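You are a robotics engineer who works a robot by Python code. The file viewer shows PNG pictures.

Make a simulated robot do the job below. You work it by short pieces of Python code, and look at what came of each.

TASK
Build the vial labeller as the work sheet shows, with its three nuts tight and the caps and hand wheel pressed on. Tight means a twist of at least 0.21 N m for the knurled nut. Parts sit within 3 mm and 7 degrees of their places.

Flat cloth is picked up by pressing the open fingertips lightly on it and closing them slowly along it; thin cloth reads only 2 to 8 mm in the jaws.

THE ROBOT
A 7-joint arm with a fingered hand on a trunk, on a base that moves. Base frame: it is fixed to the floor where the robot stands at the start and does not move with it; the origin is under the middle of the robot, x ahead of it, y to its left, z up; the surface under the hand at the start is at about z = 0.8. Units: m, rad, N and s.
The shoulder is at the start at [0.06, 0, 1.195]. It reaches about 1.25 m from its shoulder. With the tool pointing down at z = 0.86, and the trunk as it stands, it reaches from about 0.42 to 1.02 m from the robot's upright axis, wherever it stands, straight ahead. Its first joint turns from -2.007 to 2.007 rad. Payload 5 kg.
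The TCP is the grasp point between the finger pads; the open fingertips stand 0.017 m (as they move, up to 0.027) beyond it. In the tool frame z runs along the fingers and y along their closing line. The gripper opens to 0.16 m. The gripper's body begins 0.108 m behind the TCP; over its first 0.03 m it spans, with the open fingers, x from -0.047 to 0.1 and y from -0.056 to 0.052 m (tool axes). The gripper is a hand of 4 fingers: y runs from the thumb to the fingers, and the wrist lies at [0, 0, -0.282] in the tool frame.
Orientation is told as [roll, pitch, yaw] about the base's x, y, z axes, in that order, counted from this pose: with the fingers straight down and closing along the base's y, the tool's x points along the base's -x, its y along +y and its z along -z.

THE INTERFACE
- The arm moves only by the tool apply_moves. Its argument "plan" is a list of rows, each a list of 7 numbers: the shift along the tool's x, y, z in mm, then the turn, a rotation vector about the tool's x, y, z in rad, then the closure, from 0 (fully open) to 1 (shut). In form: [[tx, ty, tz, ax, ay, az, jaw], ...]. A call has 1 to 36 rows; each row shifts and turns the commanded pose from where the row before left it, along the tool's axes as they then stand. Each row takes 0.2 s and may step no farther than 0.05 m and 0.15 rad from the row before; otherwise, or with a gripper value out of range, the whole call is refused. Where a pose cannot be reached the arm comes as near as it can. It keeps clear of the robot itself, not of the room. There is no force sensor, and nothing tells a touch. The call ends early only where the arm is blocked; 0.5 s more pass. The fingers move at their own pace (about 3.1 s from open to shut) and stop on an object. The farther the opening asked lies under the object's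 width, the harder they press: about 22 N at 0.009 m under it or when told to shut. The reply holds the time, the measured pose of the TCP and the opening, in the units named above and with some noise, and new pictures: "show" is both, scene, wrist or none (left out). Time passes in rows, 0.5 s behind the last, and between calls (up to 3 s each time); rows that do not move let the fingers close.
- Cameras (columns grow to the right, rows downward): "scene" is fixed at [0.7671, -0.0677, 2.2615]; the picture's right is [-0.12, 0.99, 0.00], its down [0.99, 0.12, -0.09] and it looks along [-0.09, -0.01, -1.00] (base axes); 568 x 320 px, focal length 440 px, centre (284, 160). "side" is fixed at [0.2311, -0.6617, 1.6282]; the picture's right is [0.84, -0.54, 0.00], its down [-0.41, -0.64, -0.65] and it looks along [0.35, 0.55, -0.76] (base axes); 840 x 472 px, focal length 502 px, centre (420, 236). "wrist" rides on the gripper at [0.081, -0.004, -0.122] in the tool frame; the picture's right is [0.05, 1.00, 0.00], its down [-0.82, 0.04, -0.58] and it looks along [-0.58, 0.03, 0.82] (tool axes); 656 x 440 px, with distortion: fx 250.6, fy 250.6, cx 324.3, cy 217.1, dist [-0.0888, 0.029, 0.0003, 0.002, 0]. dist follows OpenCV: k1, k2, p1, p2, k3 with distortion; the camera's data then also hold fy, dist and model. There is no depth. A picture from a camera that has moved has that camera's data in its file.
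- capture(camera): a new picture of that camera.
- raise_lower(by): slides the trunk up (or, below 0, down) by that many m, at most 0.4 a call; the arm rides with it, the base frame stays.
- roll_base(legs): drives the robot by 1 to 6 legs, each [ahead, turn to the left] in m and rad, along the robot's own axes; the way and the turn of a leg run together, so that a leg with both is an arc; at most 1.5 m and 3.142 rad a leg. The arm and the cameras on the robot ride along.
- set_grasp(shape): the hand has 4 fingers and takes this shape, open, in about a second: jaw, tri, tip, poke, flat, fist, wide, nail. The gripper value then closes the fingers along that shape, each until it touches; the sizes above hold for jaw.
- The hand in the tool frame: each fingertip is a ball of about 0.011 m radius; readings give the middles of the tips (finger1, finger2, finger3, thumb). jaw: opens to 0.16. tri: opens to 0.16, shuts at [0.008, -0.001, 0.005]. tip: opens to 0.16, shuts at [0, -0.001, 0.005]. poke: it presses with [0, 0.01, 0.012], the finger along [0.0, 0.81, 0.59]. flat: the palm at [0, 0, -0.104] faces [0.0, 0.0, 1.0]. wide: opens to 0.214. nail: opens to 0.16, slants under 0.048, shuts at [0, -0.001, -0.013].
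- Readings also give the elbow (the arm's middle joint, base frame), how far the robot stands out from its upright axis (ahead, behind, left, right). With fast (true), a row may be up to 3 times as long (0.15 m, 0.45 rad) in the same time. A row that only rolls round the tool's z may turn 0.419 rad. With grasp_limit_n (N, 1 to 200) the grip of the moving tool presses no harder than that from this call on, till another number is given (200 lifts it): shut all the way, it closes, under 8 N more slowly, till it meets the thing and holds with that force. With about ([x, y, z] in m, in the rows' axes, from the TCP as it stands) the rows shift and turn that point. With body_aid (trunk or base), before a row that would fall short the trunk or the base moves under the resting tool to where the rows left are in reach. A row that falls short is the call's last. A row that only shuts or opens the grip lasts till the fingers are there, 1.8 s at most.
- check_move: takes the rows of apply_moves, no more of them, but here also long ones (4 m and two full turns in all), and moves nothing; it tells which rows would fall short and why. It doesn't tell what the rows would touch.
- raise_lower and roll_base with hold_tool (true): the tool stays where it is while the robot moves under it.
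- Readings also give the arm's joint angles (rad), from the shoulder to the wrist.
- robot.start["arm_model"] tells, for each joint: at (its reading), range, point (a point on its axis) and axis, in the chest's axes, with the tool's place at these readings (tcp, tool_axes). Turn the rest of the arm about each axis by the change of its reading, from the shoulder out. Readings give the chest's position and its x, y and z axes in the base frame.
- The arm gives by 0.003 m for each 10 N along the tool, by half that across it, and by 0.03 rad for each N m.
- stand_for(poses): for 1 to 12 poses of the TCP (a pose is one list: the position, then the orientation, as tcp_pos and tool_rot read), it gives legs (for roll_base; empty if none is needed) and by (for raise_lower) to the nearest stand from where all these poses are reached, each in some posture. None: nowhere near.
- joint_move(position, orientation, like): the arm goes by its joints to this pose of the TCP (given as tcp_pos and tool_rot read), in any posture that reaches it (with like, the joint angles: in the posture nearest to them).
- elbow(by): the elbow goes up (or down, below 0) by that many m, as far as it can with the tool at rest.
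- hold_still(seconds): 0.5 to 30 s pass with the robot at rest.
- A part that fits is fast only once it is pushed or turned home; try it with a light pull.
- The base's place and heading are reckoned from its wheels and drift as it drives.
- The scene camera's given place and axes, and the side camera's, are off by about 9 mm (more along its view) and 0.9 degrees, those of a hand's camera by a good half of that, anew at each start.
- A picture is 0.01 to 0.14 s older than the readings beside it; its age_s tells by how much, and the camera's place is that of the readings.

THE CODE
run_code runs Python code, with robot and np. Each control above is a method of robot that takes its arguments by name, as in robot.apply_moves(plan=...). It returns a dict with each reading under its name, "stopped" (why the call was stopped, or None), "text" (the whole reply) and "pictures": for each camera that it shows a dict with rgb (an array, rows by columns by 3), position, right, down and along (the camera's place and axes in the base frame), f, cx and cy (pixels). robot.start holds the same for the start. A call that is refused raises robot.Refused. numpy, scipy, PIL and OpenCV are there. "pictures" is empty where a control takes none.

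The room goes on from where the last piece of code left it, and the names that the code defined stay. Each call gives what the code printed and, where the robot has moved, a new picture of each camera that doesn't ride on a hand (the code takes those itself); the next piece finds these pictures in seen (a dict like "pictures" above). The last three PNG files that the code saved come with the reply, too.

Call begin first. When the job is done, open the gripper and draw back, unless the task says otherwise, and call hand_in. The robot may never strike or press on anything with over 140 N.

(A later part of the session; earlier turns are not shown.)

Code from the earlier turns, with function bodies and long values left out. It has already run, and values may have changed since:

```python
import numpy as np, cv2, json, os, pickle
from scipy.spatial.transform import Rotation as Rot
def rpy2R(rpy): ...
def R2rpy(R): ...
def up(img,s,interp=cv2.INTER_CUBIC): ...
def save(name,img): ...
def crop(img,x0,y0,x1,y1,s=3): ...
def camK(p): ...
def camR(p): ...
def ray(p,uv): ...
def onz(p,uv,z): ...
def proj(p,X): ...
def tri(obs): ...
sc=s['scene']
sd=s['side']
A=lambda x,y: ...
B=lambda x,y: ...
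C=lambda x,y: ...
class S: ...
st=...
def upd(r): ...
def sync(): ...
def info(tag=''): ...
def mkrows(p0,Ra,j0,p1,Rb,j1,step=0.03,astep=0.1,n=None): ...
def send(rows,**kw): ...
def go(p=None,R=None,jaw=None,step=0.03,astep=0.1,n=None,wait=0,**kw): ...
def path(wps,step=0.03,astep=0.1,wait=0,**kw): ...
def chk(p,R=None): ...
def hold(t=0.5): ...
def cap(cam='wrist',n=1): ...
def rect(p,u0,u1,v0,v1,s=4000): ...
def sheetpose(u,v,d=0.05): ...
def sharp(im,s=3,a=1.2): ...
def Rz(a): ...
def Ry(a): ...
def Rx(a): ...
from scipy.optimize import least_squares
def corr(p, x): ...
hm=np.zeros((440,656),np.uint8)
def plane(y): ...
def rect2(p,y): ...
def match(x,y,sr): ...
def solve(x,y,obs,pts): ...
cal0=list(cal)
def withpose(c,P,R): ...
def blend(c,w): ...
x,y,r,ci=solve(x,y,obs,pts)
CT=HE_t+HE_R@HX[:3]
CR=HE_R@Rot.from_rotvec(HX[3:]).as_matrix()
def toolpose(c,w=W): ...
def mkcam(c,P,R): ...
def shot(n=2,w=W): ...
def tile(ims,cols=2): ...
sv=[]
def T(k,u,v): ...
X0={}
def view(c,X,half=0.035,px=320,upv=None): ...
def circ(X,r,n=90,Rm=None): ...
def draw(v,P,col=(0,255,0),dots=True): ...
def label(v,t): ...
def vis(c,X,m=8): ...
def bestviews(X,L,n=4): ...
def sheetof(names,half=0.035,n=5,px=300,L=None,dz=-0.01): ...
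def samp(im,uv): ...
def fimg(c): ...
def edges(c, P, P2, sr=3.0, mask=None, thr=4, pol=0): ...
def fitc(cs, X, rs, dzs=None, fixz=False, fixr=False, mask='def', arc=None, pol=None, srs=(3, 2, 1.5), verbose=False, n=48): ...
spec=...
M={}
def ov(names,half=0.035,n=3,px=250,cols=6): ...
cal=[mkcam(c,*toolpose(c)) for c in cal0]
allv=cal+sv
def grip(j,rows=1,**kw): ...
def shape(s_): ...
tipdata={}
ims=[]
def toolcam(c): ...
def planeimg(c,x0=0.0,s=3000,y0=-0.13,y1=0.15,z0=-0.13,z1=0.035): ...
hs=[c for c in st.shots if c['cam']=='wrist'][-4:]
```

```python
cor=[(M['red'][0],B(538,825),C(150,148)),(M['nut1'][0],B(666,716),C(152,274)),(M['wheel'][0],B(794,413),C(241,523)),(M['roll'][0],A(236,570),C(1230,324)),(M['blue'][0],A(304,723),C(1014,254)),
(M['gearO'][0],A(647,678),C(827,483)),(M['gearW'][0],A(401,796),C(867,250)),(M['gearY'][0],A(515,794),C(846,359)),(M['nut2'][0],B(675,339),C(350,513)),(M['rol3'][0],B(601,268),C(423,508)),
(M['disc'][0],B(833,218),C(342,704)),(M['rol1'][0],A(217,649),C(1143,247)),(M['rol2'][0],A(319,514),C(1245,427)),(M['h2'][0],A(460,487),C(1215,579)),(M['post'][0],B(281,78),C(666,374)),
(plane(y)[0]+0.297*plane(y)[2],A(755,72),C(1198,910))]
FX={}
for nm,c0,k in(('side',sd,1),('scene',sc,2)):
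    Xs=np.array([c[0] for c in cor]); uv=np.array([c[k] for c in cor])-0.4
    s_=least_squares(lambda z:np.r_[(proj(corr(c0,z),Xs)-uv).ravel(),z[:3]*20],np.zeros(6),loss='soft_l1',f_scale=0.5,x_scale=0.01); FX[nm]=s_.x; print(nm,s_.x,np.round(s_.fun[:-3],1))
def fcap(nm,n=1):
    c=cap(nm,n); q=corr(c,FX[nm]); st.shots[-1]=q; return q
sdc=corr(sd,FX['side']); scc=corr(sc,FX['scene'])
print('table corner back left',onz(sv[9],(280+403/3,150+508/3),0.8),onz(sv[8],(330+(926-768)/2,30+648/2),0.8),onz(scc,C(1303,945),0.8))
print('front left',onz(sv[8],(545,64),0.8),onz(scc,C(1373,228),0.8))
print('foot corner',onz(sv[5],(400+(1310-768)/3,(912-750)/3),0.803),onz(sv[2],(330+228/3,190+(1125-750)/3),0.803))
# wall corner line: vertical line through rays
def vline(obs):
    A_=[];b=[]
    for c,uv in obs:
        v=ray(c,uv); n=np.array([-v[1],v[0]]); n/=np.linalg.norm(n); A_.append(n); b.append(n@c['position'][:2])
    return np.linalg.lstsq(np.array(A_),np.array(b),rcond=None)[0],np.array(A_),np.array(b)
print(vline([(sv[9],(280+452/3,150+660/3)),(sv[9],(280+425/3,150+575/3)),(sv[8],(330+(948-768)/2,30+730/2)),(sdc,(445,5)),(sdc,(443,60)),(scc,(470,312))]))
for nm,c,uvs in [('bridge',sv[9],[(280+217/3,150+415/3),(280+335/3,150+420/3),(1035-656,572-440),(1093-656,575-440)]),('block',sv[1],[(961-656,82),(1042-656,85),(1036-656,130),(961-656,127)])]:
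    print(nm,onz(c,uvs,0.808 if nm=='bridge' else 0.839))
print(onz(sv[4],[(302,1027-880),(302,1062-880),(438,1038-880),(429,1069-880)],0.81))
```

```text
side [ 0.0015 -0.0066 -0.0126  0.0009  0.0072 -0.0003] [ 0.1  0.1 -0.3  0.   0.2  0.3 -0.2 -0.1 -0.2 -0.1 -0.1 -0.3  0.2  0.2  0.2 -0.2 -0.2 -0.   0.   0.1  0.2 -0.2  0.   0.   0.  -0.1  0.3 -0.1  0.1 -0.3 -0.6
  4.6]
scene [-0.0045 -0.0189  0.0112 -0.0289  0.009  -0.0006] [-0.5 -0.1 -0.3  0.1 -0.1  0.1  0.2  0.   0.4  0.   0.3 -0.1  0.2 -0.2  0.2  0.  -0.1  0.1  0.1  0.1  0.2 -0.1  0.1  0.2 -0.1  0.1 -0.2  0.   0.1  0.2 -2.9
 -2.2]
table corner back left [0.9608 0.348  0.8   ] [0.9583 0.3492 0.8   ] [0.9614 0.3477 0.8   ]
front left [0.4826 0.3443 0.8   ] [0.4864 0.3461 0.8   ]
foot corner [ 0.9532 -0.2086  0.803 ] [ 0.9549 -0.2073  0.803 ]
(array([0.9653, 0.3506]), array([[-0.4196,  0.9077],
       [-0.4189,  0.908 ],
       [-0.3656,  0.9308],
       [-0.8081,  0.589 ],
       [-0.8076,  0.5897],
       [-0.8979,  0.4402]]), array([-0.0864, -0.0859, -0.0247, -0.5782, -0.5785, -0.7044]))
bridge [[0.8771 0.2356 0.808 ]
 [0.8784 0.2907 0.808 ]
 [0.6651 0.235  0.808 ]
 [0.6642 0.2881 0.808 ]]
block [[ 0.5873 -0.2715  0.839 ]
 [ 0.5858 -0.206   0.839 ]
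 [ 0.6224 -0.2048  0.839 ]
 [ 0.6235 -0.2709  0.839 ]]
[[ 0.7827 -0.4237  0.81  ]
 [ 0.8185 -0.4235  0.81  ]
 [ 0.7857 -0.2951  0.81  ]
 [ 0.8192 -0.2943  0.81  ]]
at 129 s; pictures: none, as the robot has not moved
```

```python
lib4=r'''
def seg(a,b,r0,r1,n=6):
    t=np.linspace(0,1,n)[:,None]; return np.c_[np.array(a)*(1-t)+np.array(b)*t,r0+(r1-r0)*t]
def handsph(shape,g,body=True,tips=None):
    o=[]; k=(g-0.032)
    def fing(x,tp=None):
        tp=np.array([x,g/2+0.010,0.006]) if tp is None else np.array(tp)
        if shape=='nail' and g<0.055:
            if tips is None: tp[2]=-0.012
            d=tp+[0,0.026,-0.007]; p=np.array([x,0.069+0.15*k,-0.058])
        else: d=tp+[0,0.017,-0.022]; p=np.array([x,0.057+0.16*k,-0.053])
        return [seg(tp,d,.011,.0125),seg(d,p,.0125,.014),seg(p,[x,0.028,-0.12],.014,.014)]
    def spare(x):
        return [seg([x,0.125,-0.014],[x,0.03,-0.115],.012,.015,14),seg([x,0.113,-0.005],[x,0.075,-0.06],.011,.013)]
    tt=[None]*4 if tips is None else tips
    o+=fing(0,tt[1])
    o+=fing(0.03,tt[0]) if shape in('jaw','tri') else spare(0.03)
    o+=fing(-0.03,tt[2]) if shape=='jaw' else spare(-0.03)
    tp=np.array([0,-g/2-0.0125,0.004]) if tips is None else np.array(tips[3])
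    if shape=='nail' and g<0.055:
        if tips is None: tp[2]=-0.014
        d=tp+[0,-0.022,-0.008]; p=np.array([0,-0.071-0.15*k,-0.058])
    else: d=tp+[0,-0.009,-0.026]; p=np.array([0,-0.0615-0.1*k,-0.053])
    o+=[seg(tp,d,.012,.0145),seg(d,p,.0145,.016),seg(p,[0,-0.03,-0.12],.016,.016)]
    if body:
        for x in(-0.025,0.025):
            for y in(-0.032,0.032): o.append(seg([x,y,-0.125],[x,y,-0.175],.026,.026,3))
        o.append(seg([0.082,-0.005,-0.128],[0.05,0,-0.17],.022,.015,4)); o.append(seg([0,0,-0.2],[0,0,-0.25],.045,.045,3)); o.append(np.array([[0,0,-0.282,0.07]]))
    return np.vstack(o)
def sd_cyl(P,x,y,z0,z1,r):
    a=np.hypot(P[:,0]-x,P[:,1]-y)-r; b=np.abs(P[:,2]-(z0+z1)/2)-(z1-z0)/2
    return np.hypot(np.maximum(a,0),np.maximum(b,0))+np.minimum(np.maximum(a,b),0)
def sd_box(P,c,h,Rb=np.eye(3)):
    q=np.abs((P-c)@Rb)-h; return np.linalg.norm(np.maximum(q,0),axis=1)+np.minimum(q.max(1),0)
def world():
    Wd={}
    for k,(pos,typ) in parts.items():
        for i,(r,a,b) in enumerate(solid[typ]): Wd[k+'.%d'%i]=lambda P,pos=pos,r=r,a=a,b=b: sd_cyl(P,pos[0],pos[1],pos[2]+a,pos[2]+b,r)
    for k,(X,r) in pins.items(): Wd[k]=lambda P,X=X,r=r: sd_cyl(P,X[0],X[1],0.81,X[2],r)
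    Wd['ped1']=lambda P: sd_cyl(P,*pins['post'][0][:2],0.81,0.8355,0.0152)
    Wd['ped2']=lambda P: sd_cyl(P,*pins['pinA'][0][:2],0.81,0.839,0.012)
    for k,b in boxes.items(): Wd[k]=lambda P,b=b: sd_box(P,*b)
    Wd['table']=lambda P: sd_box(P,np.array([0.721,-0.25,0.78]),np.array([0.239,0.6,0.02]))
    Wd['wallL']=lambda P: 0.351-P[:,1]; Wd['wallB']=lambda P: 0.965-P[:,0]
    return Wd
def clear(p,R,shape='tip',g=0.03,skip=(),n=3,Wd=None):
    if np.ndim(R)==1: R=rpy2R(R)
    H=handsph(shape,g); P=np.array(p)+H[:,:3]@R.T
    o=sorted((round(float((f(P)-H[:,3]).min())*1e3,1),k) for k,f in (Wd or world()).items() if k.split('.')[0] not in skip)
    return o[:n]
def yawscan(p,shape='tip',g=0.03,skip=(),yaws=None):
    Wd=world()
    for yw in (yaws if yaws is not None else np.radians(np.arange(-240,121,30))):
        print(int(round(np.degrees(yw))),clear(p,[0,0,yw],shape,g,skip,2,Wd),end=' | ')
    print()
def handmask(c,shape=None,grow=0.003):
    tips=c['tips']; g=tips[1][1]-tips[3][1]-0.022
    H=handsph(shape or st.shape,g,False,tips); q=toolcam(c); m=np.zeros((440,656),np.uint8); m[385:]=255
    sph=np.random.RandomState(0).randn(150,3); sph/=np.linalg.norm(sph,axis=1,keepdims=True)
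    for h in H:
        Pq=h[:3]+sph*(h[3]+grow); Y=(Pq-CT)@CR; Pq=Pq[(Y[:,2]>0.01)&(np.hypot(Y[:,0],Y[:,1])<2*Y[:,2])]
        if len(Pq)>3: cv2.fillConvexPoly(m,cv2.convexHull(proj(q,Pq).astype(np.int32)),255)
    return m
'''
open('lib.py','a').write(lib4); exec(lib4)
solid={'gearW':[(.025,0,.0105),(.008,0,.0455)],'gearO':[(.025,0,.0105),(.008,0,.0625)],'gearY':[(.017,0,.0105)],'blue':[(.022,0,.026)],'red':[(.02,0,.025)],
'reel':[(.042,0,.003),(.012,0,.0252)],'roll':[(.0283,0,.0215)],'rol':[(.011,0,.026)],'sp':[(.009,0,.014)],'nut':[(.015,0,.0145)],'disc':[(.036,0,.003),(.0105,0,.017)],'wheel':[(.025,0,.021)],'cap':[(.008,0,.014)]}
parts={}
for k in ['gearW','gearO','gearY','blue','red','reel','roll','rol1','rol2','rol3','sp1','sp2','nut1','nut2','nut3','disc','wheel']:
    parts[k]=(np.r_[M[k][0][:2],0.8],k.rstrip('123'))
for k in('cap1','cap2','cap3'): parts[k]=(np.r_[X0[k][:2],0.8],'cap')
pins={k:(M[k][0].copy(),0.003 if k[-1] in 'ABC' else 0.004) for k in ['post','stud1','pinO','pinY','pinW','stud2','pinA','pinB','pinC']}
O_,a_,b_=plane(y)
boxes={'plate':(np.array([0.621,-0.2268,0.8078]),np.array([0.079,0.17,0.0078])),'block':(np.array([0.605,-0.2385,0.827]),np.array([0.019,0.0335,0.012])),
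'bridge':(np.array([0.771,0.262,0.804]),np.array([0.1065,0.027,0.004])),
'sheet':(np.array([0.7573,0.0,0.8009])+b_*0.15+np.array([0.866,0,-0.5])*0.003,np.array([0.15,0.212,0.004]),np.array([b_,[0,1,0],np.cross(b_,[0,1,0])]).T),
'foot':(np.array([0.856,0.0,0.802]),np.array([0.099,0.21,0.002])),
'stick1':(np.array([0.8006,-0.4236,0.805]),np.array([0.019,0.005,0.005])),'stick2':(np.array([0.8025,-0.2947,0.805]),np.array([0.019,0.005,0.005]))}
for k,zc,g,pin in [('gearW',0.033,0.035,'pinW'),('gearY',0.0115,0.05,'pinY'),('gearO',0.048,0.035,'pinO')]:
    print(k,'pick'); yawscan(parts[k][0]+[0,0,zc+0.005],'tip',g,(k,'table'))
    print(k,'place'); yawscan(np.r_[pins[pin][0][:2],0.8155+zc+0.005],'tip',g,(k,pin,'plate'))
```

```text
gearW pick
-240 [(26.0, 'gearY.0'), (46.8, 'plate')] | -210 [(26.8, 'plate'), (38.3, 'gearY.0')] | -180 [(16.4, 'plate'), (26.3, 'ped2')] | -150 [(8.4, 'ped1'), (11.3, 'post')] | -120 [(10.3, 'ped1'), (14.2, 'post')] | -90 [(15.2, 'gearO.1'), (21.7, 'gearY.0')] | -60 [(27.0, 'gearY.0'), (27.6, 'reel.1')] | -30 [(17.2, 'blue.0'), (24.5, 'reel.1')] | 0 [(6.2, 'blue.0'), (28.2, 'plate')] | 30 [(6.2, 'blue.0'), (31.8, 'plate')] | 60 [(24.2, 'gearY.0'), (41.9, 'plate')] | 90 [(20.3, 'gearY.0'), (56.2, 'plate')] | 120 [(26.0, 'gearY.0'), (46.8, 'plate')] | 
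gearW place
-240 [(25.7, 'pinY'), (28.4, 'stud2')] | -210 [(10.9, 'stud2'), (14.1, 'pinY')] | -180 [(-0.9, 'stud2'), (9.5, 'pinY')] | -150 [(11.0, 'stud2'), (14.6, 'pinY')] | -120 [(22.2, 'block'), (22.4, 'pinC')] | -90 [(26.5, 'wheel.0'), (32.1, 'rol3.0')] | -60 [(23.2, 'rol3.0'), (25.1, 'pinY')] | -30 [(10.7, 'stud2'), (14.1, 'pinY')] | 0 [(1.0, 'stud2'), (8.6, 'block')] | 30 [(8.5, 'block'), (10.1, 'pinC')] | 60 [(8.3, 'pinC'), (12.6, 'block')] | 90 [(36.4, 'pinC'), (36.5, 'table')] | 120 [(25.7, 'pinY'), (28.4, 'stud2')] | 
gearY pick
-240 [(0.1, 'plate'), (6.5, 'gearW.0')] | -210 [(-5.1, 'plate'), (22.7, 'ped2')] | -180 [(-22.5, 'ped1'), (-13.2, 'post')] | -150 [(-22.5, 'ped1'), (-13.3, 'post')] | -120 [(-8.8, 'gearO.1'), (-5.1, 'plate')] | -90 [(-5.3, 'gearW.1'), (-5.0, 'gearW.0')] | -60 [(0.5, 'gearO.1'), (5.9, 'gearW.0')] | -30 [(-5.7, 'reel.1'), (7.5, 'reel.0')] | 0 [(-6.7, 'reel.1'), (7.5, 'reel.0')] | 30 [(-14.9, 'blue.0'), (13.9, 'reel.0')] | 60 [(-14.5, 'blue.0'), (3.5, 'gearW.0')] | 90 [(-6.6, 'gearW.1'), (-4.0, 'gearW.0')] | 120 [(0.1, 'plate'), (6.5, 'gearW.0')] | 
gearY place
-240 [(14.0, 'block'), (15.0, 'table')] | -210 [(3.8, 'pinO'), (4.4, 'pinW')] | -180 [(-15.9, 'pinO'), (-14.0, 'pinW')] | -150 [(-1.9, 'block'), (4.2, 'pinO')] | -120 [(-14.4, 'block'), (-10.1, 'pinC')] | -90 [(-5.6, 'block'), (3.0, 'pinC')] | -60 [(6.0, 'rol3.0'), (14.2, 'block')] | -30 [(3.5, 'pinW'), (4.8, 'pinO')] | 0 [(-15.9, 'pinW'), (-13.8, 'pinO')] | 30 [(-3.1, 'block'), (0.7, 'ped2')] | 60 [(-15.7, 'block'), (-8.1, 'pinC')] | 90 [(-4.5, 'block'), (5.1, 'pinC')] | 120 [(14.0, 'block'), (15.0, 'table')] | 
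gearO pick
-240 [(21.5, 'post'), (22.6, 'ped1')] | -210 [(5.3, 'post'), (12.7, 'ped1')] | -180 [(6.5, 'post'), (12.9, 'ped1')] | -150 [(-6.5, 'sheet'), (36.6, 'plate')] | -120 [(-14.6, 'sheet'), (43.0, 'foot')] | -90 [(-14.8, 'sheet'), (41.4, 'foot')] | -60 [(-14.6, 'sheet'), (41.7, 'plate')] | -30 [(-6.5, 'sheet'), (33.0, 'cap1.0')] | 0 [(30.9, 'plate'), (31.4, 'reel.1')] | 30 [(31.2, 'reel.1'), (35.8, 'plate')] | 60 [(27.2, 'gearW.1'), (38.6, 'sheet')] | 90 [(22.7, 'gearW.1'), (32.1, 'sheet')] | 120 [(21.5, 'post'), (22.6, 'ped1')] | 
gearO place
-240 [(3.6, 'pinC'), (14.0, 'block')] | -210 [(14.7, 'stud1'), (18.9, 'block')] | -180 [(7.5, 'stud1'), (23.8, 'pinY')] | -150 [(14.8, 'stud1'), (18.8, 'block')] | -120 [(7.0, 'pinB'), (14.3, 'block')] | -90 [(7.0, 'sheet'), (10.2, 'pinC')] | -60 [(7.1, 'pinC'), (8.5, 'sheet')] | -30 [(16.1, 'stud1'), (18.8, 'block')] | 0 [(5.0, 'post'), (8.9, 'stud1')] | 30 [(-6.4, 'pinA'), (10.5, 'post')] | 60 [(-6.9, 'pinA'), (3.4, 'pinB')] | 90 [(8.0, 'pinC'), (8.5, 'pinB')] | 120 [(3.6, 'pinC'), (14.0, 'block')] |
at 129 s; pictures: none, as the robot has not moved
```

```python
yawscan(parts['gearY'][0]+[0,0,0.0165],'tip',0.044,('gearY','table'),np.radians(np.r_[95:130:5,-70:-45:5]))
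yawscan(np.r_[pins['pinY'][0][:2],0.8155+0.0165],'tip',0.044,('gearY','pinY','plate'),np.radians(np.r_[95:150:5,-70:-35:5]))
shape('tip'); grip(1-0.046/0.16,2)
yw=np.radians(112)
print(chk([0.6155,0.0055,0.95],[0,0,yw]))
```

```text
95 [(-2.8, 'gearW.1'), (-0.9, 'gearW.0')] | 100 [(-0.1, 'gearW.0'), (0.1, 'gearW.1')] | 105 [(1.2, 'gearW.0'), (3.7, 'gearW.1')] | 110 [(3.0, 'gearW.0'), (7.9, 'gearW.1')] | 115 [(5.1, 'gearW.0'), (6.3, 'plate')] | 120 [(0.1, 'plate'), (7.7, 'gearW.0')] | 125 [(-4.8, 'plate'), (10.5, 'gearW.0')] | -70 [(-9.6, 'gearO.1'), (2.7, 'gearW.0')] | -65 [(-6.3, 'gearO.1'), (4.8, 'gearW.0')] | -60 [(0.5, 'gearO.1'), (7.2, 'gearW.0')] | -55 [(7.7, 'gearO.1'), (9.9, 'gearW.0')] | -50 [(12.7, 'gearW.0'), (12.7, 'reel.0')] | 
95 [(-0.8, 'block'), (9.6, 'pinC')] | 100 [(2.0, 'block'), (14.3, 'pinC')] | 105 [(4.8, 'block'), (15.0, 'table')] | 110 [(7.5, 'block'), (15.0, 'table')] | 115 [(10.2, 'block'), (15.0, 'table')] | 120 [(12.8, 'block'), (15.0, 'table')] | 125 [(15.0, 'table'), (15.4, 'block')] | 130 [(15.0, 'table'), (15.6, 'pinO')] | 135 [(12.7, 'pinO'), (12.9, 'pinW')] | 140 [(9.5, 'pinO'), (10.1, 'pinW')] | 145 [(6.3, 'pinO'), (7.2, 'pinW')] | -70 [(4.3, 'sheet'), (7.2, 'block')] | -65 [(6.8, 'rol3.0'), (10.0, 'block')] | -60 [(6.0, 'rol3.0'), (12.8, 'block')] | -55 [(7.8, 'rol3.0'), (9.1, 'sheet')] | -50 [(1.9, 'sheet'), (11.9, 'rol3.0')] | -45 [(2.3, 'sheet'), (12.3, 'pinW')] | -40 [(7.7, 'sheet'), (9.2, 'pinW')] | 
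every row is in reach
fingertips at the last pose, as now bent (base frame): [[0.513, -0.069, 0.963], [0.586, -0.007, 0.944], [0.49, -0.014, 0.964], [0.649, 0.018, 0.946]]
at 135 s; pictures: scene, side
```

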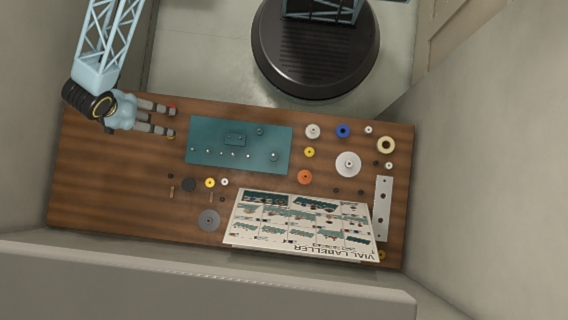

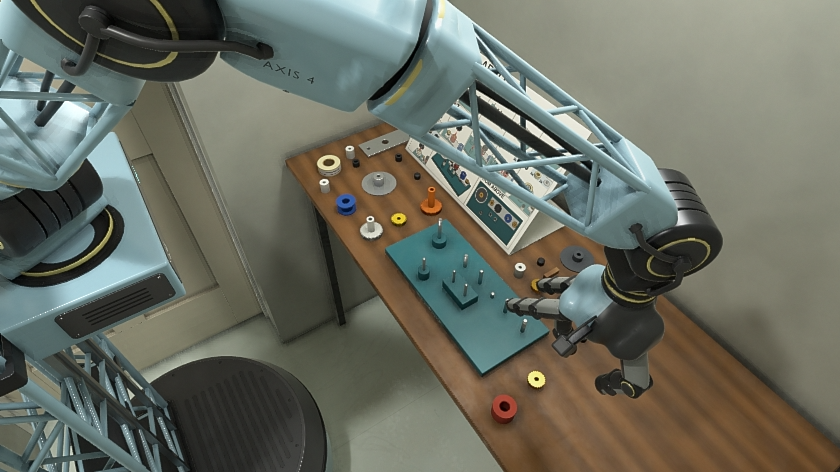

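```python
st.yaw=0.; st.tilt=np.zeros(2)
def Rof(yaw,tilt=(0,0)): return rpy2R([0,0,yaw])@Rot.from_rotvec([tilt[0],tilt[1],0]).as_matrix()
def yrows(p0,Ra,y0,t0,p1,y1,t1,jaw,step,astep):
    n=int(max(1,np.ceil(np.linalg.norm(p1-p0)/step-1e-9),np.ceil((abs(y1-y0)+np.linalg.norm(t1-t0))/astep-1e-9))); rows=[];pp=p0;Rp=Ra
    for i in range(1,n+1):
        s=i/n; pn=p0+(p1-p0)*s; Rn=Rof(y0+(y1-y0)*s,t0+(t1-t0)*s)
        rows.append([*map(float,Rp.T@(pn-pp)*1e3),*map(float,Rot.from_matrix(Rp.T@Rn).as_rotvec()),float(jaw)]); pp=pn;Rp=Rn
    return rows,Rp
def mv(*wps,step=0.035,astep=0.13,wait=2,**kw):
    # waypoints: (p,[yaw_deg],[tilt],[step])
    rows=[];p0=st.p;Ra=st.R;y0=st.yaw;t0=st.tilt
    for w in wps:
        if not isinstance(w,tuple): w=(w,)
        w=list(w)+[None]*(4-len(w))
        p1=p0 if w[0] is None else np.array([a if a is not None else b for a,b in zip(w[0],p0)],float)
        y1=y0 if w[1] is None else np.radians(w[1]); t1=t0 if w[2] is None else np.array(w[2],float)
        r_,Ra=yrows(p0,Ra,y0,t0,p1,y1,t1,st.jaw,w[3] or step,astep); rows+=r_; p0=p1;y0=y1;t0=t1
    st.yaw=y0; st.tilt=t0
    return send(rows+[[0,0,0,0,0,0,float(st.jaw)]]*wait,**kw)
def Z(z): return [None,None,z]
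def gap(g,rows=1,**kw): return grip(float(np.clip(1-g/0.16,0,1)),rows,**kw)
def tips(): return np.round(np.array(st.r['fingertips'])*1e3,1).tolist()
def showm(c,m):
    im=c['rgb'].copy(); cs_,_=cv2.findContours(m,cv2.RETR_LIST,cv2.CHAIN_APPROX_NONE); cv2.drawContours(im,cs_,-1,(0,255,255),1); return im
mv(([0.6155,-0.2,0.98],-25),([0.6155,0.0055,0.96],-52),Z(0.87),wait=3); info(); print(st.r['joint angles'])
c=shot(); m=handmask(c)
print(fitc([c],M['gearY'][0],[.0042,.0163],fixz=True,mask=m))
save('a.png',up(showm(c,m),2))
```

```text
t=139.2 pos [0.6164 0.0052 0.8684] rpy [-0.002 -0.003 -0.905] err mm [ 0.9 -0.3 -1.6] rot err [-0.004 -0.     0.003] gap 0.0453
[0.093, 0.667, 0.126, 2.087, -0.208, 0.398, -0.468]
(array([0.6144, 0.0058, 0.8112]), array([0.0041, 0.0163]), 0.11552225089869075, 81)
at 139 s; pictures: scene, side, a.png
```

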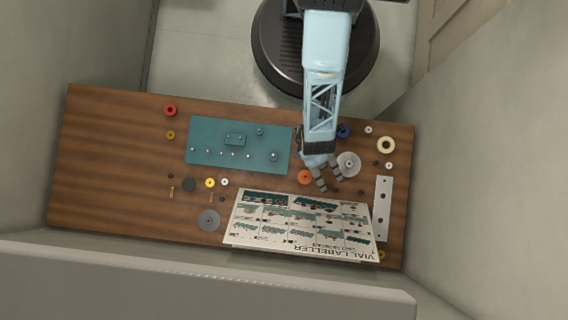

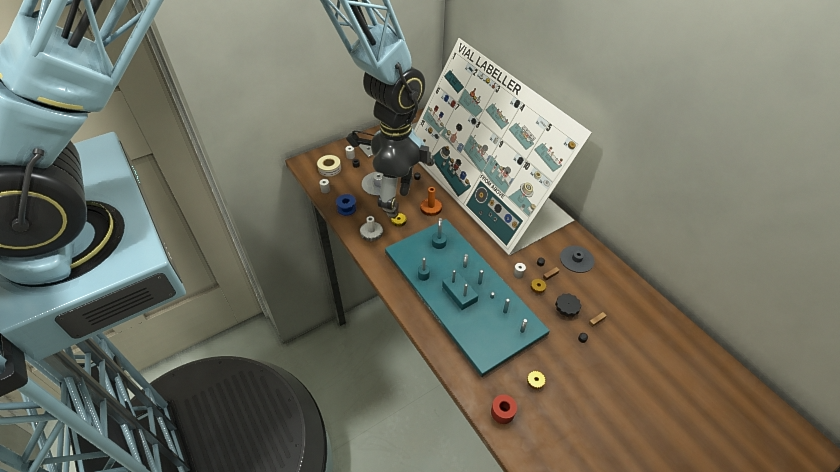

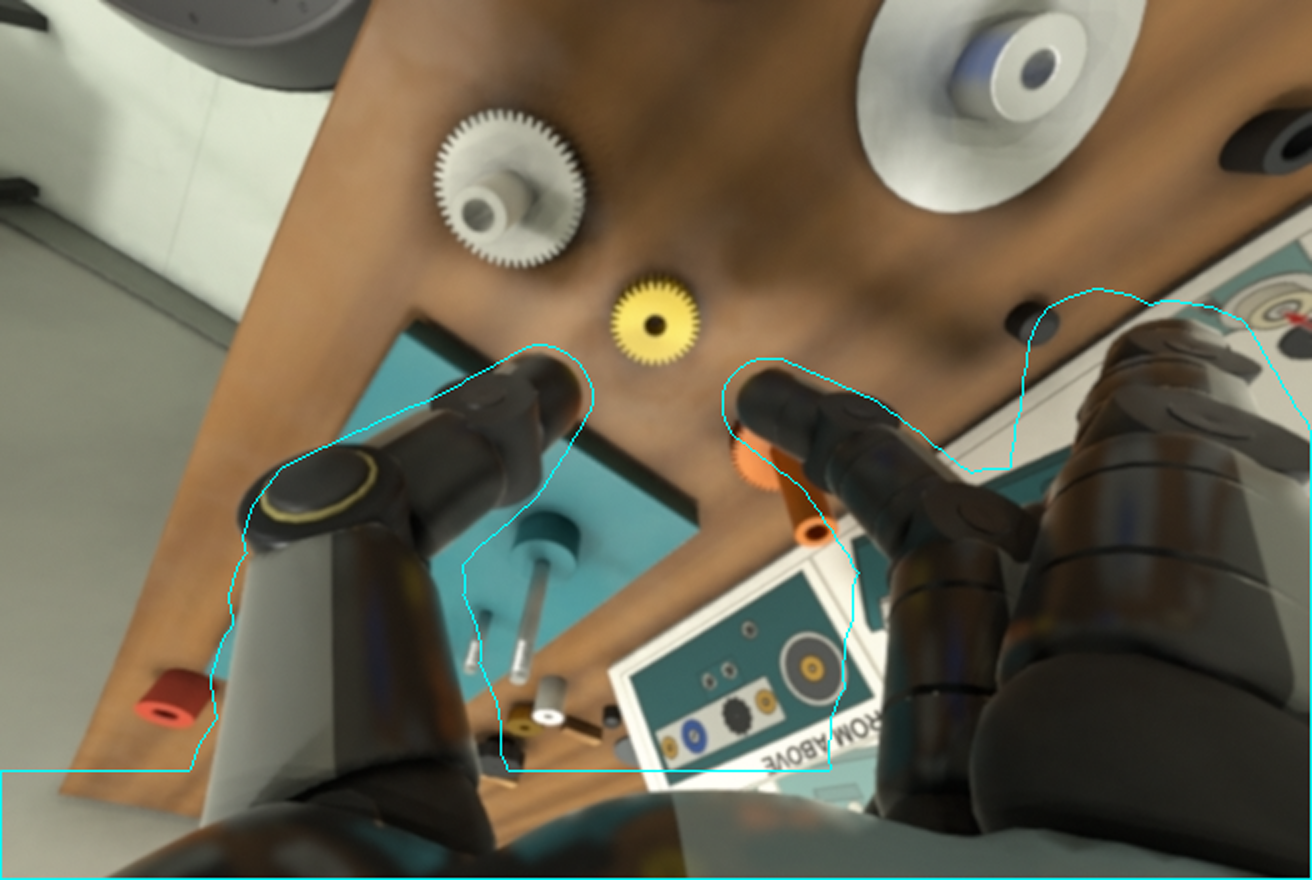

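```python
def fcirc(X,r,n=36):
    t=np.linspace(0,2*np.pi,n,endpoint=False); return np.array(X)+np.c_[r*np.cos(t),r*np.sin(t),0*t],np.c_[-np.sin(t),np.cos(t),0*t]
def fline(a,b,n=12):
    a=np.array(a,float);b=np.array(b,float); t=np.linspace(0.05,0.95,n)[:,None]; return a+(b-a)*t,np.tile((b-a)/np.linalg.norm(b-a),(n,1))
def fsil(cpos,X,r,z0,z1,n=8):
    d=(cpos-np.array(X))[:2]; D=np.linalg.norm(d); d/=D
    if D<2*r: return np.zeros((0,3)),np.zeros((0,3))
    a=np.arccos(r/D); o=[]
    for s_ in(1,-1):
        e=Rz(s_*a)[:2,:2]@d*r+np.array(X)[:2]; o.append(fline([*e,z0],[*e,z1],n))
    return np.vstack([o[0][0],o[1][0]]),np.vstack([o[0][1],o[1][1]])
def find(c,P,Tn,sr,mask,thr=5):
    Y=(P-c['position'])@camR(c); good=(Y[:,2]>0.02)&(np.hypot(Y[:,0],Y[:,1])<1.7*Y[:,2])
    uv=proj(c,P); tg=proj(c,P+1e-4*Tn)-uv; n=np.c_[tg[:,1],-tg[:,0]]; n/=np.linalg.norm(n,axis=1,keepdims=True)+1e-12
    uv=np.where(good[:,None],uv,0)
    s=np.arange(-sr-1,sr+1.01,0.25); Q=uv[:,None]+s[None,:,None]*n[:,None]
    I=samp(fimg(c),Q); D=I[:,4:]-I[:,:-4]; g=np.linalg.norm(D,axis=2); s2=s[2:-2]
    k=(g*np.exp(-0.5*(s2/(1.5*sr))**2)).argmax(1); k=np.clip(k,2,len(s2)-3); i=np.arange(len(k))
    a,b,d=g[i,k-2],g[i,k],g[i,k+2]; den=a-2*b+d
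    off=np.where(den<-1e-6,0.5*(a-d)/np.minimum(den,-1e-6),0)*0.5
    h,w=c['rgb'].shape[:2]
    ok=good&(b>thr)&(b>=a)&(b>=d)&(uv[:,0]>4)&(uv[:,0]<w-5)&(uv[:,1]>4)&(uv[:,1]<h-5)
    if mask is not None: ok&=mask[np.clip(uv[:,1].astype(int),0,h-1),np.clip(uv[:,0].astype(int),0,w-1)]==0
    return uv+(s2[k]+np.clip(off,-.5,.5))[:,None]*n,n,ok
def occluded(cpos,P,Wd):
    d=cpos-P; d/=np.linalg.norm(d,axis=1,keepdims=True); s=np.r_[np.arange(0.004,0.09,0.002)]
    Q=(P[:,None]+d[:,None]*s[None,:,None]).reshape(-1,3); o=np.zeros(len(P),bool)
    for k,f in Wd.items():
        if k in('table','wallL','wallB'): continue
        o|=(f(Q).reshape(len(P),-1)<np.minimum(0.0012,(s-0.004)*0.1-0.0003)).any(1)
    return o
# circles of each part type: (radius, height)
circs={'gearW':[(.00795,.0455),(.0043,.0455)],'gearO':[(.00795,.0626),(.00425,.0626)],'gearY':[(.0041,.0108)],'blue':[(.0221,.0262),(.00855,.0262)],'red':[(.0201,.025),(.0085,.025)],
'reel':[(.0422,.0028),(.0121,.0253),(.0042,.0253)],'roll':[(.0283,.0214),(.0143,.0214)],'rol':[(.0108,.0258),(.0033,.0258)],'sp':[(.009,.014),(.0043,.014)],'nut':[(.01465,.0146),(.00385,.0146)],'disc':[(.0358,.0029),(.0105,.0168),(.004,.0168)],'wheel':[],'cap':[]}
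plc=np.array([[0.5423,-0.0571,0.8152],[0.7004,-0.0574,0.8152],[0.6997,-0.3955,0.8152],[0.5422,-0.3960,0.8152]])
def feats(cpos,skip=(),only=None):
    F={}
    for k,(pos,typ) in parts.items():
        for i,(r,h) in enumerate(circs[typ]): F[k+'.%d'%i]=fcirc(pos+[0,0,h],r,24 if r<0.01 else 40)
    for k,(X,r) in pins.items():
        F[k+'.t']=fcirc(X,M[k][1][0],16)
    F['ped1']=fcirc(np.r_[pins['post'][0][:2],0.8355],0.01525); F['ped2']=fcirc(np.r_[pins['pinA'][0][:2],0.8391],0.0117)
    for i in range(4): F['plate.%d'%i]=fline(plc[i],plc[(i+1)%4],40 if i%2 else 20)
    return {k:v for k,v in F.items() if k.split('.')[0] not in skip and (only is None or k.split('.')[0] in only)}
def locate(c,skip=(),only=None,mask=None,sig=(0.0008,0.003),show=None,near=0.16):
    m=handmask(c) if mask is None else mask
    Wd={k:f for k,f in world().items() if k.split('.')[0] not in skip}
    F=feats(c['position'],skip,only); L=[]
    for k,(P,Tn) in F.items():
        ok=~occluded(c['position'],P,Wd)&(np.linalg.norm((P-c['P'])[:,:2],axis=1)<near)
        if ok.sum()>3: L.append((k,P[ok],Tn[ok]))
    P=np.vstack([l[1] for l in L]); Tn=np.vstack([l[2] for l in L]); nm=np.concatenate([[l[0]]*len(l[1]) for l in L])
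    mk=lambda z: mkcam(c,c['P']+z[:3],Rot.from_rotvec(z[3:]).as_matrix()@c['R'])
    z=np.zeros(6)
    for sr in(3.5,2,1.5,1.5):
        e,n,ok=find(mk(z),P,Tn,sr,m)
        def res(z):
            r=((proj(mk(z),P[ok])-e[ok])*n[ok]).sum(1); r=np.sign(r)*np.sqrt(2*0.09*(np.sqrt(1+r*r/0.09)-1))
            return np.r_[r/0.7,z[:3]/sig[0],z[3:]/sig[1]]
        s_=least_squares(res,z,x_scale=1e-3); z=s_.x
    q=mk(z); cov=np.linalg.inv(s_.jac.T@s_.jac)
    q['loc']=z; q['sd']=np.sqrt(np.diag(cov)); q['pts']=(P[ok],e[ok])
    rr=np.abs(((proj(q,P[ok])-e[ok])*n[ok]).sum(1))
    print('locate: n',ok.sum(),'med px %.2f'%np.median(rr),'true-cmd mm',np.round((q['P']-c['cmd'][0])*1e3,2),'rot',np.round(Rot.from_matrix(q['R']@c['cmd'][1].T).as_rotvec()*1e3,1),'vs blend',np.round(z[:3]*1e3,2),'sd',np.round(q['sd'][:3]*1e3,2))
    if show:
        im=up(c['rgb'],2)
        for a in proj(q,P[ok]): cv2.circle(im,(int((a[0]*2+.5)*16),int((a[1]*2+.5)*16)),12,(255,0,255),-1,cv2.LINE_AA,4)
        save(show,im)
    return q
q=locate(c,show='a.png')
hm_=hm
for k in range(12): locate(sv[k],mask=hm)
```

```text
locate: n 213 med px 0.23 true-cmd mm [ 1.45  0.09 -0.26] rot [-2.9 -3.3  3.3] vs blend [0.81 0.21 0.2 ] sd [0.1  0.09 0.11]
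locate: n 276 med px 0.26 true-cmd mm [ 0.19 -0.69 -0.39] rot [0.8 0.4 1.1] vs blend [ 0.08 -0.02 -0.63] sd [0.15 0.17 0.17]
locate: n 312 med px 0.21 true-cmd mm [ 0.11 -0.05 -1.14] rot [ 6.2 -1.9  1.5] vs blend [ 0.53 -0.06 -1.03] sd [0.15 0.19 0.19]
locate: n 279 med px 0.20 true-cmd mm [0.56 0.07 0.44] rot [2.1 1.  1.1] vs blend [ 0.11 -0.03  0.2 ] sd [0.16 0.24 0.14]
locate: n 169 med px 0.16 true-cmd mm [ 0.29 -0.94 -0.44] rot [2.6 2.3 2.7] vs blend [ 0.17  0.07 -0.23] sd [0.25 0.26 0.32]
locate: n 219 med px 0.19 true-cmd mm [ 0.43 -0.21  0.69] rot [0.7 3.2 1.7] vs blend [-0.04 -0.01 -0.42] sd [0.27 0.29 0.4 ]
locate: n 194 med px 0.20 true-cmd mm [ 0.22 -0.86  0.3 ] rot [0.  0.3 0.6] vs blend [ 0.33 -0.03 -0.08] sd [0.21 0.24 0.18]
locate: n 197 med px 0.19 true-cmd mm [0.4  0.22 0.09] rot [-2.5 -2.3 -0.8] vs blend [-0.26  0.03 -0.49] sd [0.26 0.27 0.31]
locate: n 246 med px 0.20 true-cmd mm [ 0.19 -0.47  0.34] rot [-2.3 -1.6 -2.1] vs blend [-0.26  0.01 -0.11] sd [0.2  0.23 0.18]
locate: n 416 med px 0.19 true-cmd mm [ 0.52  0.45 -0.78] rot [-5.5 -2.8 -2.3] vs blend [ 0.1   0.2  -0.04] sd [0.15 0.16 0.15]
locate: n 257 med px 0.22 true-cmd mm [-0.28  1.07 -0.97] rot [-2.3 -2.  -2.2] vs blend [-0.2   0.48 -0.64] sd [0.21 0.25 0.19]
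locate: n 218 med px 0.13 true-cmd mm [-0.23 -1.1  -0.11] rot [-1.7 -2.2  0.2] vs blend [-0.07 -0.12 -0.36] sd [0.23 0.2  0.15]
locate: n 412 med px 0.17 true-cmd mm [ 0.06 -0.17 -0.14] rot [-6.6  2.3 -2.7] vs blend [-0.19  0.26 -0.03] sd [0.2  0.21 0.15]
at 139 s; pictures: a.png
```

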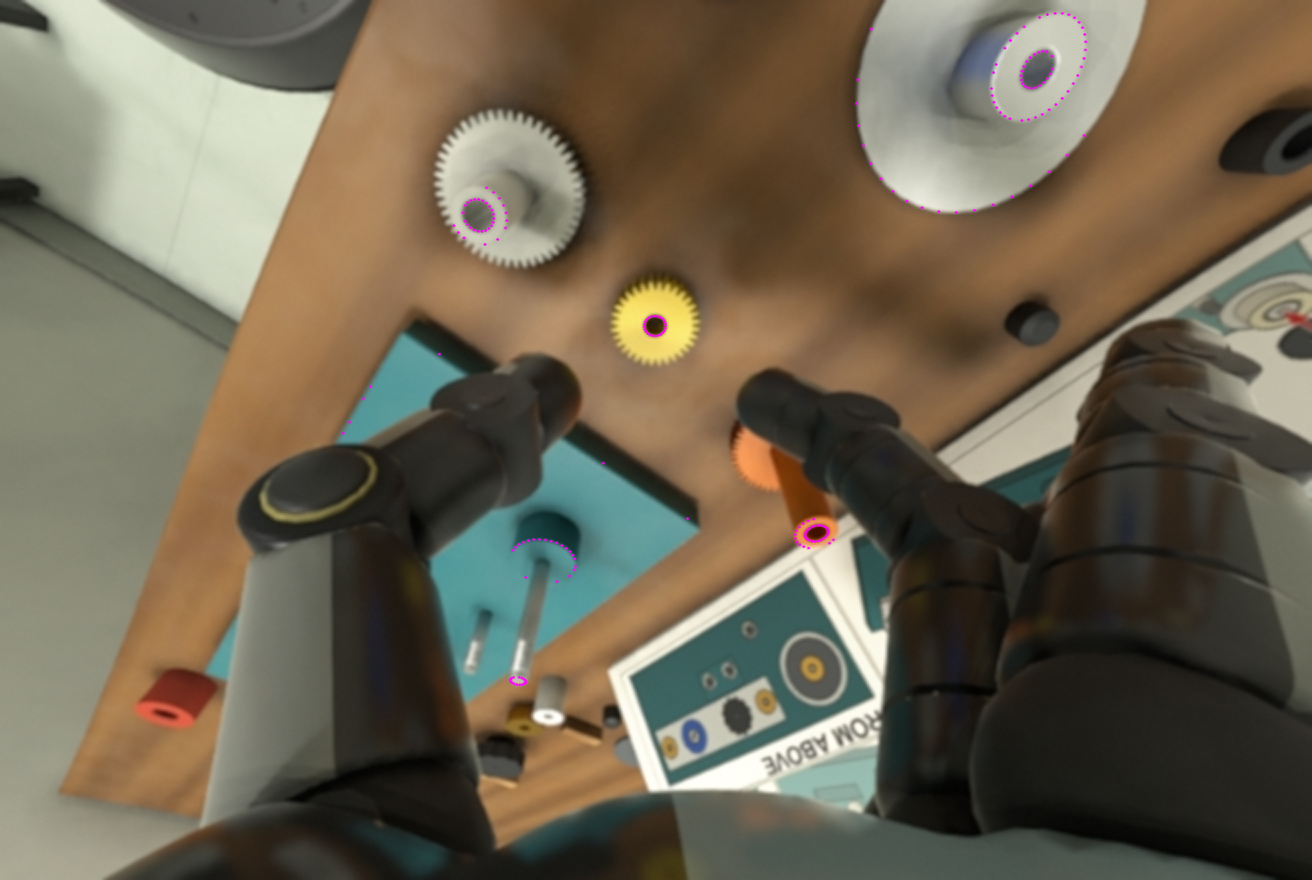

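```python
tgt=np.r_[parts['gearY'][0][:2],0.832]
off=q['P']-st.p
mv((tgt-off*[1,1,0],None,None,0.012),wait=3); info(); c=shot(); q=locate(c); print(np.round((q['P']-tgt)*1e3,2))
off=q['P']-st.p; tgt[2]=0.8177
mv((tgt-off,None,None,0.005),wait=3); info(); c=shot(); q=locate(c,show='a.png'); print(np.round((q['P']-tgt)*1e3,2),tips())
```

```text
t=140.7 pos [0.616  0.0044 0.8324] rpy [-0.002 -0.003 -0.905] err mm [ 2.  -1.   0.4] rot err [-0.004 -0.     0.003] gap 0.0453
locate: n 148 med px 0.24 true-cmd mm [ 1.36 -0.8  -0.15] rot [-2.8 -2.3  3. ] vs blend [ 0.31  0.06 -0.72] sd [0.07 0.07 0.1 ]
[-0.09 -0.89 -0.15]
 t=142.0 pos [0.6155 0.0046 0.819 ] rpy [-0.002 -0.003 -0.905] err mm [ 1.4 -1.7  1.1] rot err [-0.004 -0.     0.003] gap 0.0453
locate: n 129 med px 0.26 true-cmd mm [ 1.3  -0.82  0.24] rot [-1.4 -0.8  3.2] vs blend [ 0.13 -0.04 -0.56] sd [0.07 0.07 0.09]
[-0.05 -0.02  0.39] [[30.1, 123.0, -12.4], [-0.8, 33.0, 6.6], [-29.9, 124.4, -15.2], [-0.2, -34.7, 4.0]]
at 142 s; pictures: scene, side, a.png
```

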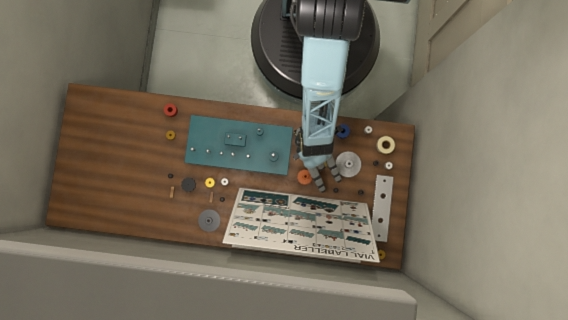

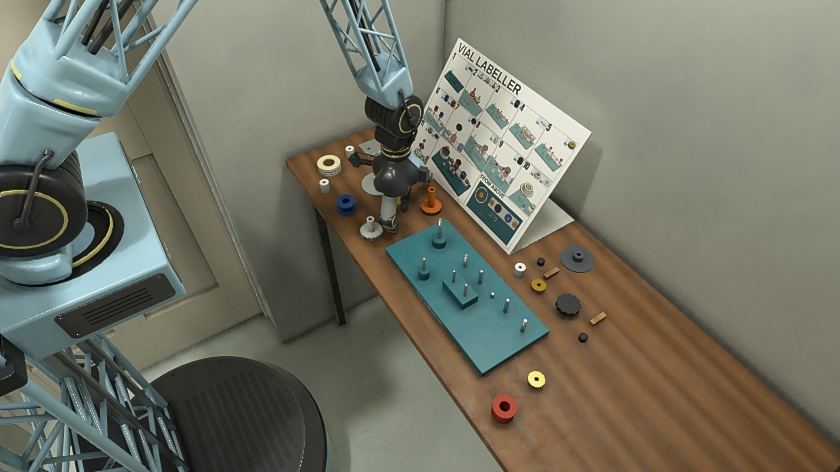

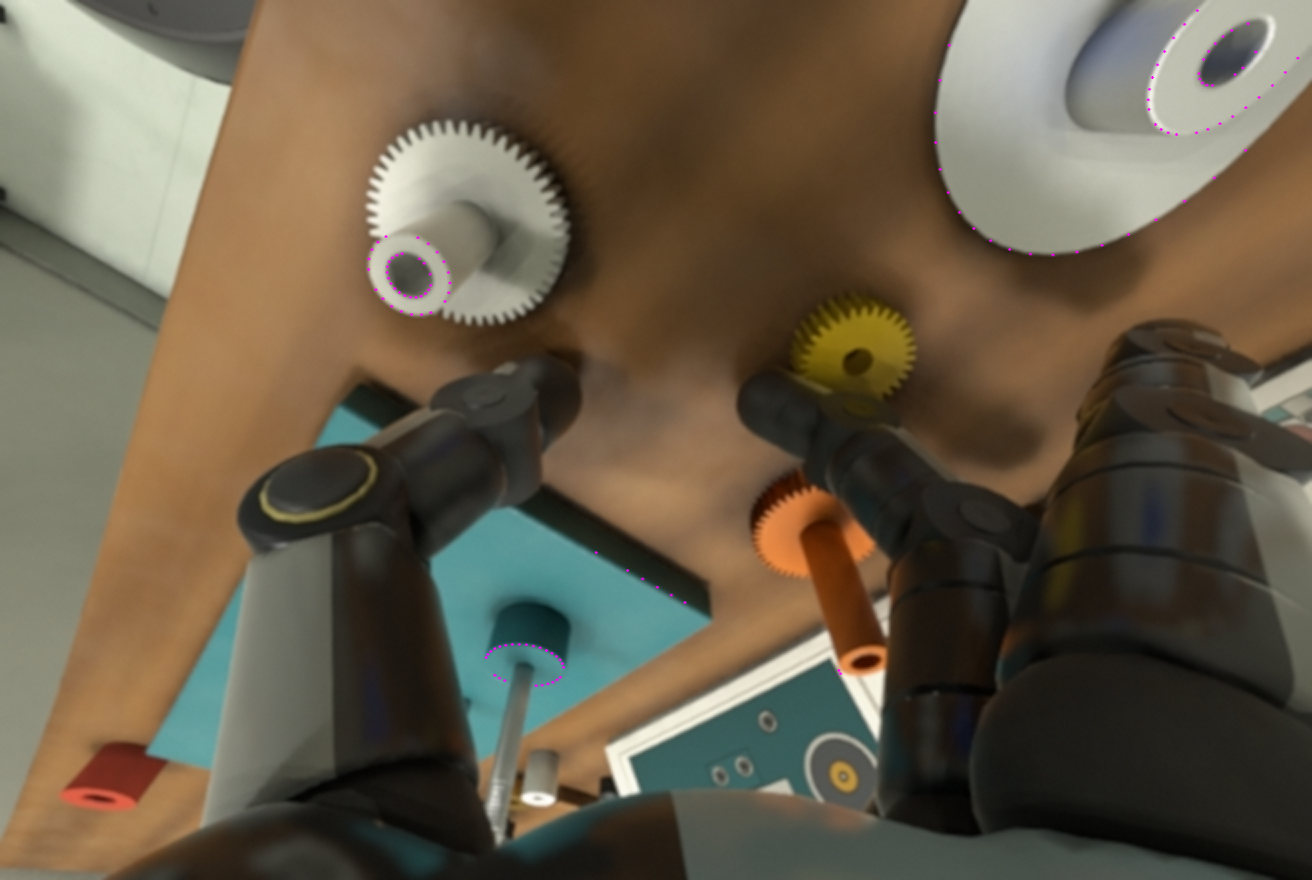

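```python
ws=[s_ for s_ in st.shots if s_['cam']=='wrist'][-3:]
save('a.png',tile(ws,2))
print(onz(q,(857/2,361/2),0.8108), onz(q,(866/2,660/2),0.8626))
sdv=fcap('side'); scv=fcap('scene')
save('b.png',tile([crop(sdv['rgb'],330,150,470,260,6),crop(scv['rgb'],280,110,380,200,7)],2))
```

```text
[0.6505 0.0521 0.8108] [0.6977 0.0016 0.8626]
at 142 s; pictures: a.png, b.png
```

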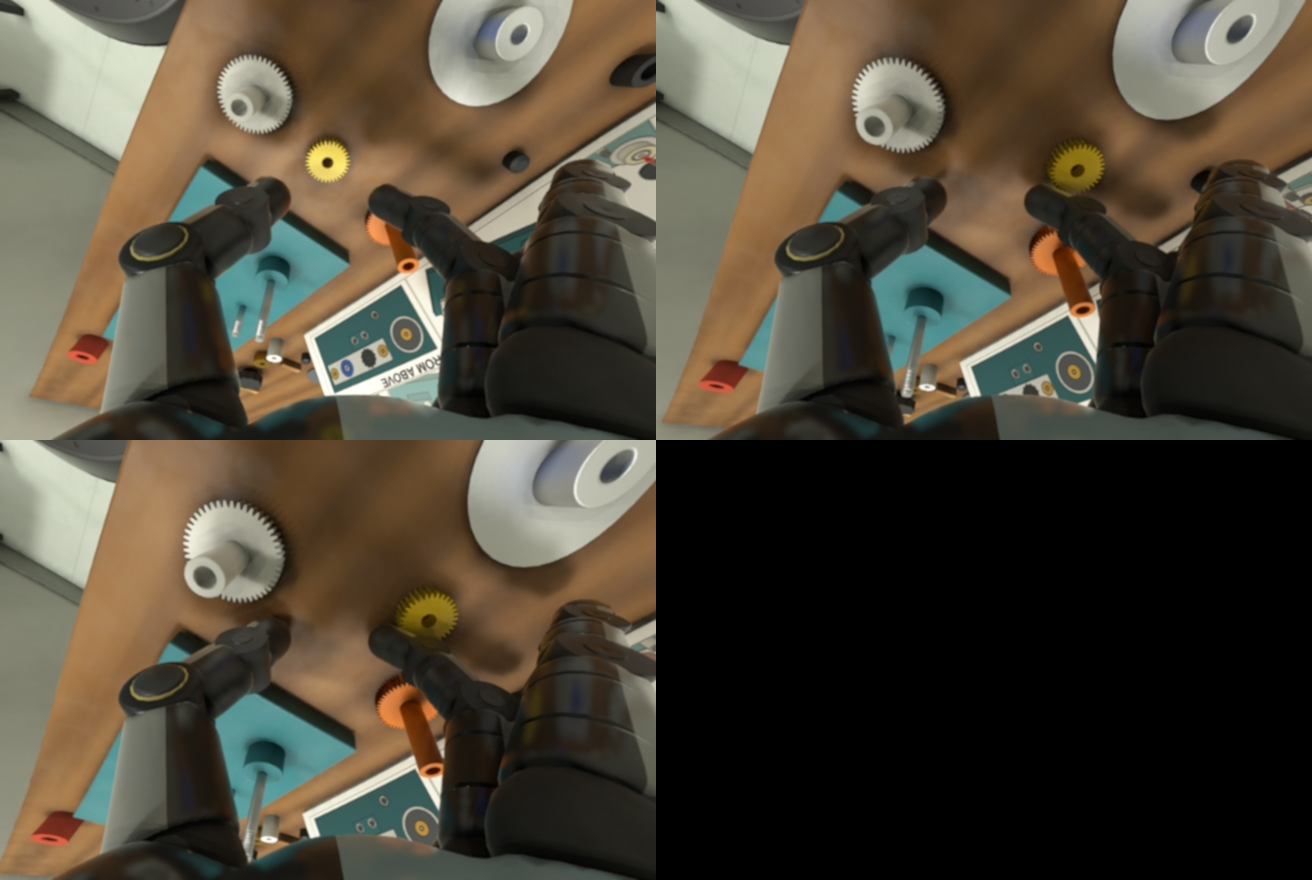

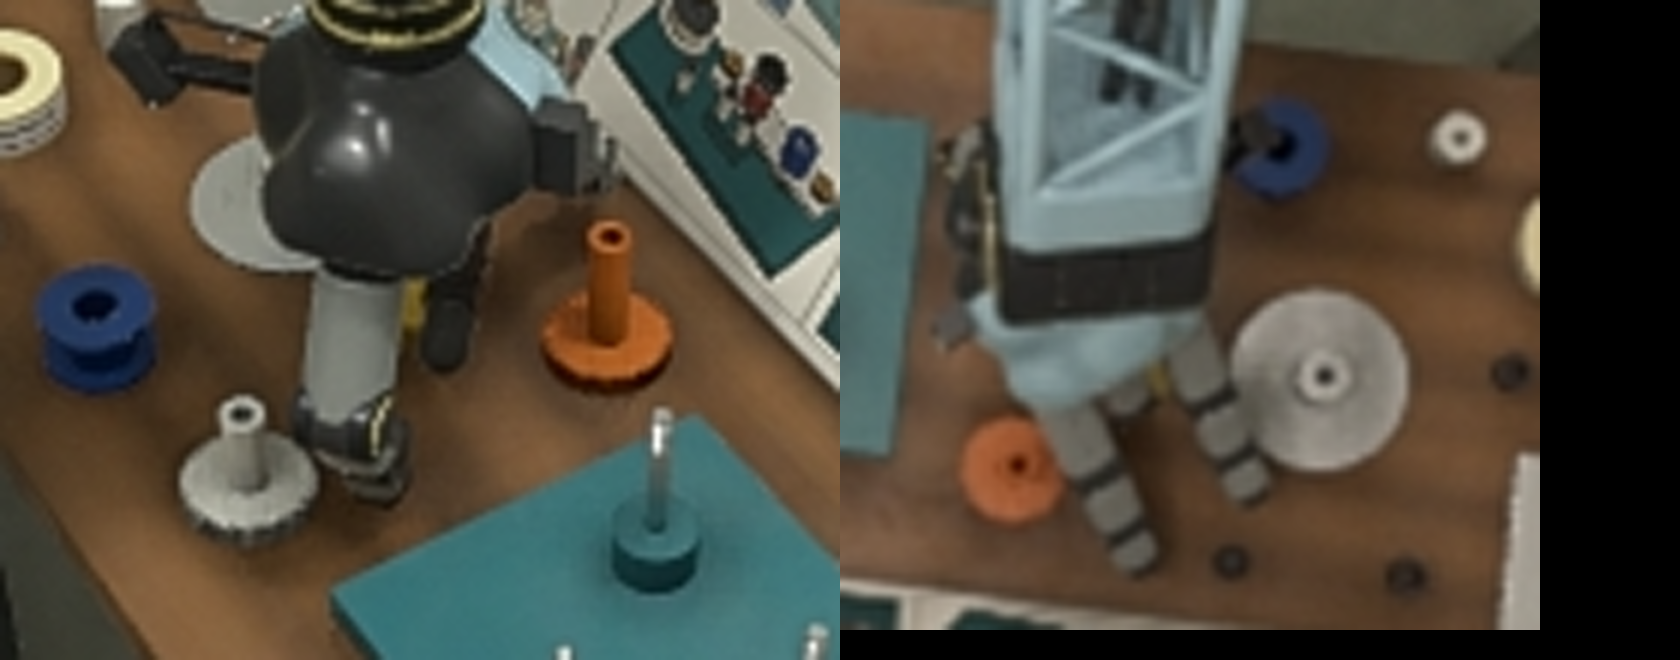

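```python
mv((Z(0.84),None,None,0.008),Z(0.90),wait=3); c1=shot()
mv(([0.65,0.04,0.90],0),wait=3); c2=shot()
hold(1.0); c3=shot()
for c in(c1,c2,c3):
    q=locate(c,skip=('gearY','gearO')); m=handmask(c)
    print(fitc([q],[0.6505,0.0521,0.8108],[.0041,.0163],fixz=True,mask=m)[0],fitc([q],M['gearO'][0],[.008,.0043],fixz=True,mask=m)[0])
save('a.png',tile([c1,c2],2))
```

```text
locate: n 167 med px 0.26 true-cmd mm [ 0.84 -0.34  0.64] rot [-4.8 -1.6  3.5] vs blend [ 0.39 -0.02 -0.74] sd [0.17 0.15 0.15]
[0.6507 0.052  0.8108] [0.6992 0.001  0.8627]
locate: n 151 med px 0.19 true-cmd mm [ 0.77 -0.59  0.83] rot [-7.1  4.6 -0.3] vs blend [ 0.06 -0.44  0.52] sd [0.17 0.24 0.12]
[0.6506 0.0519 0.8108] [ 0.6992 -0.0001  0.8627]
locate: n 147 med px 0.20 true-cmd mm [ 0.9  -0.26  0.65] rot [-6.5  3.6 -1.5] vs blend [ 0.13 -0.09  0.33] sd [0.17 0.25 0.12]
[0.6507 0.0518 0.8108] [ 0.6993 -0.      0.8627]
at 147 s; pictures: scene, side, a.png
```

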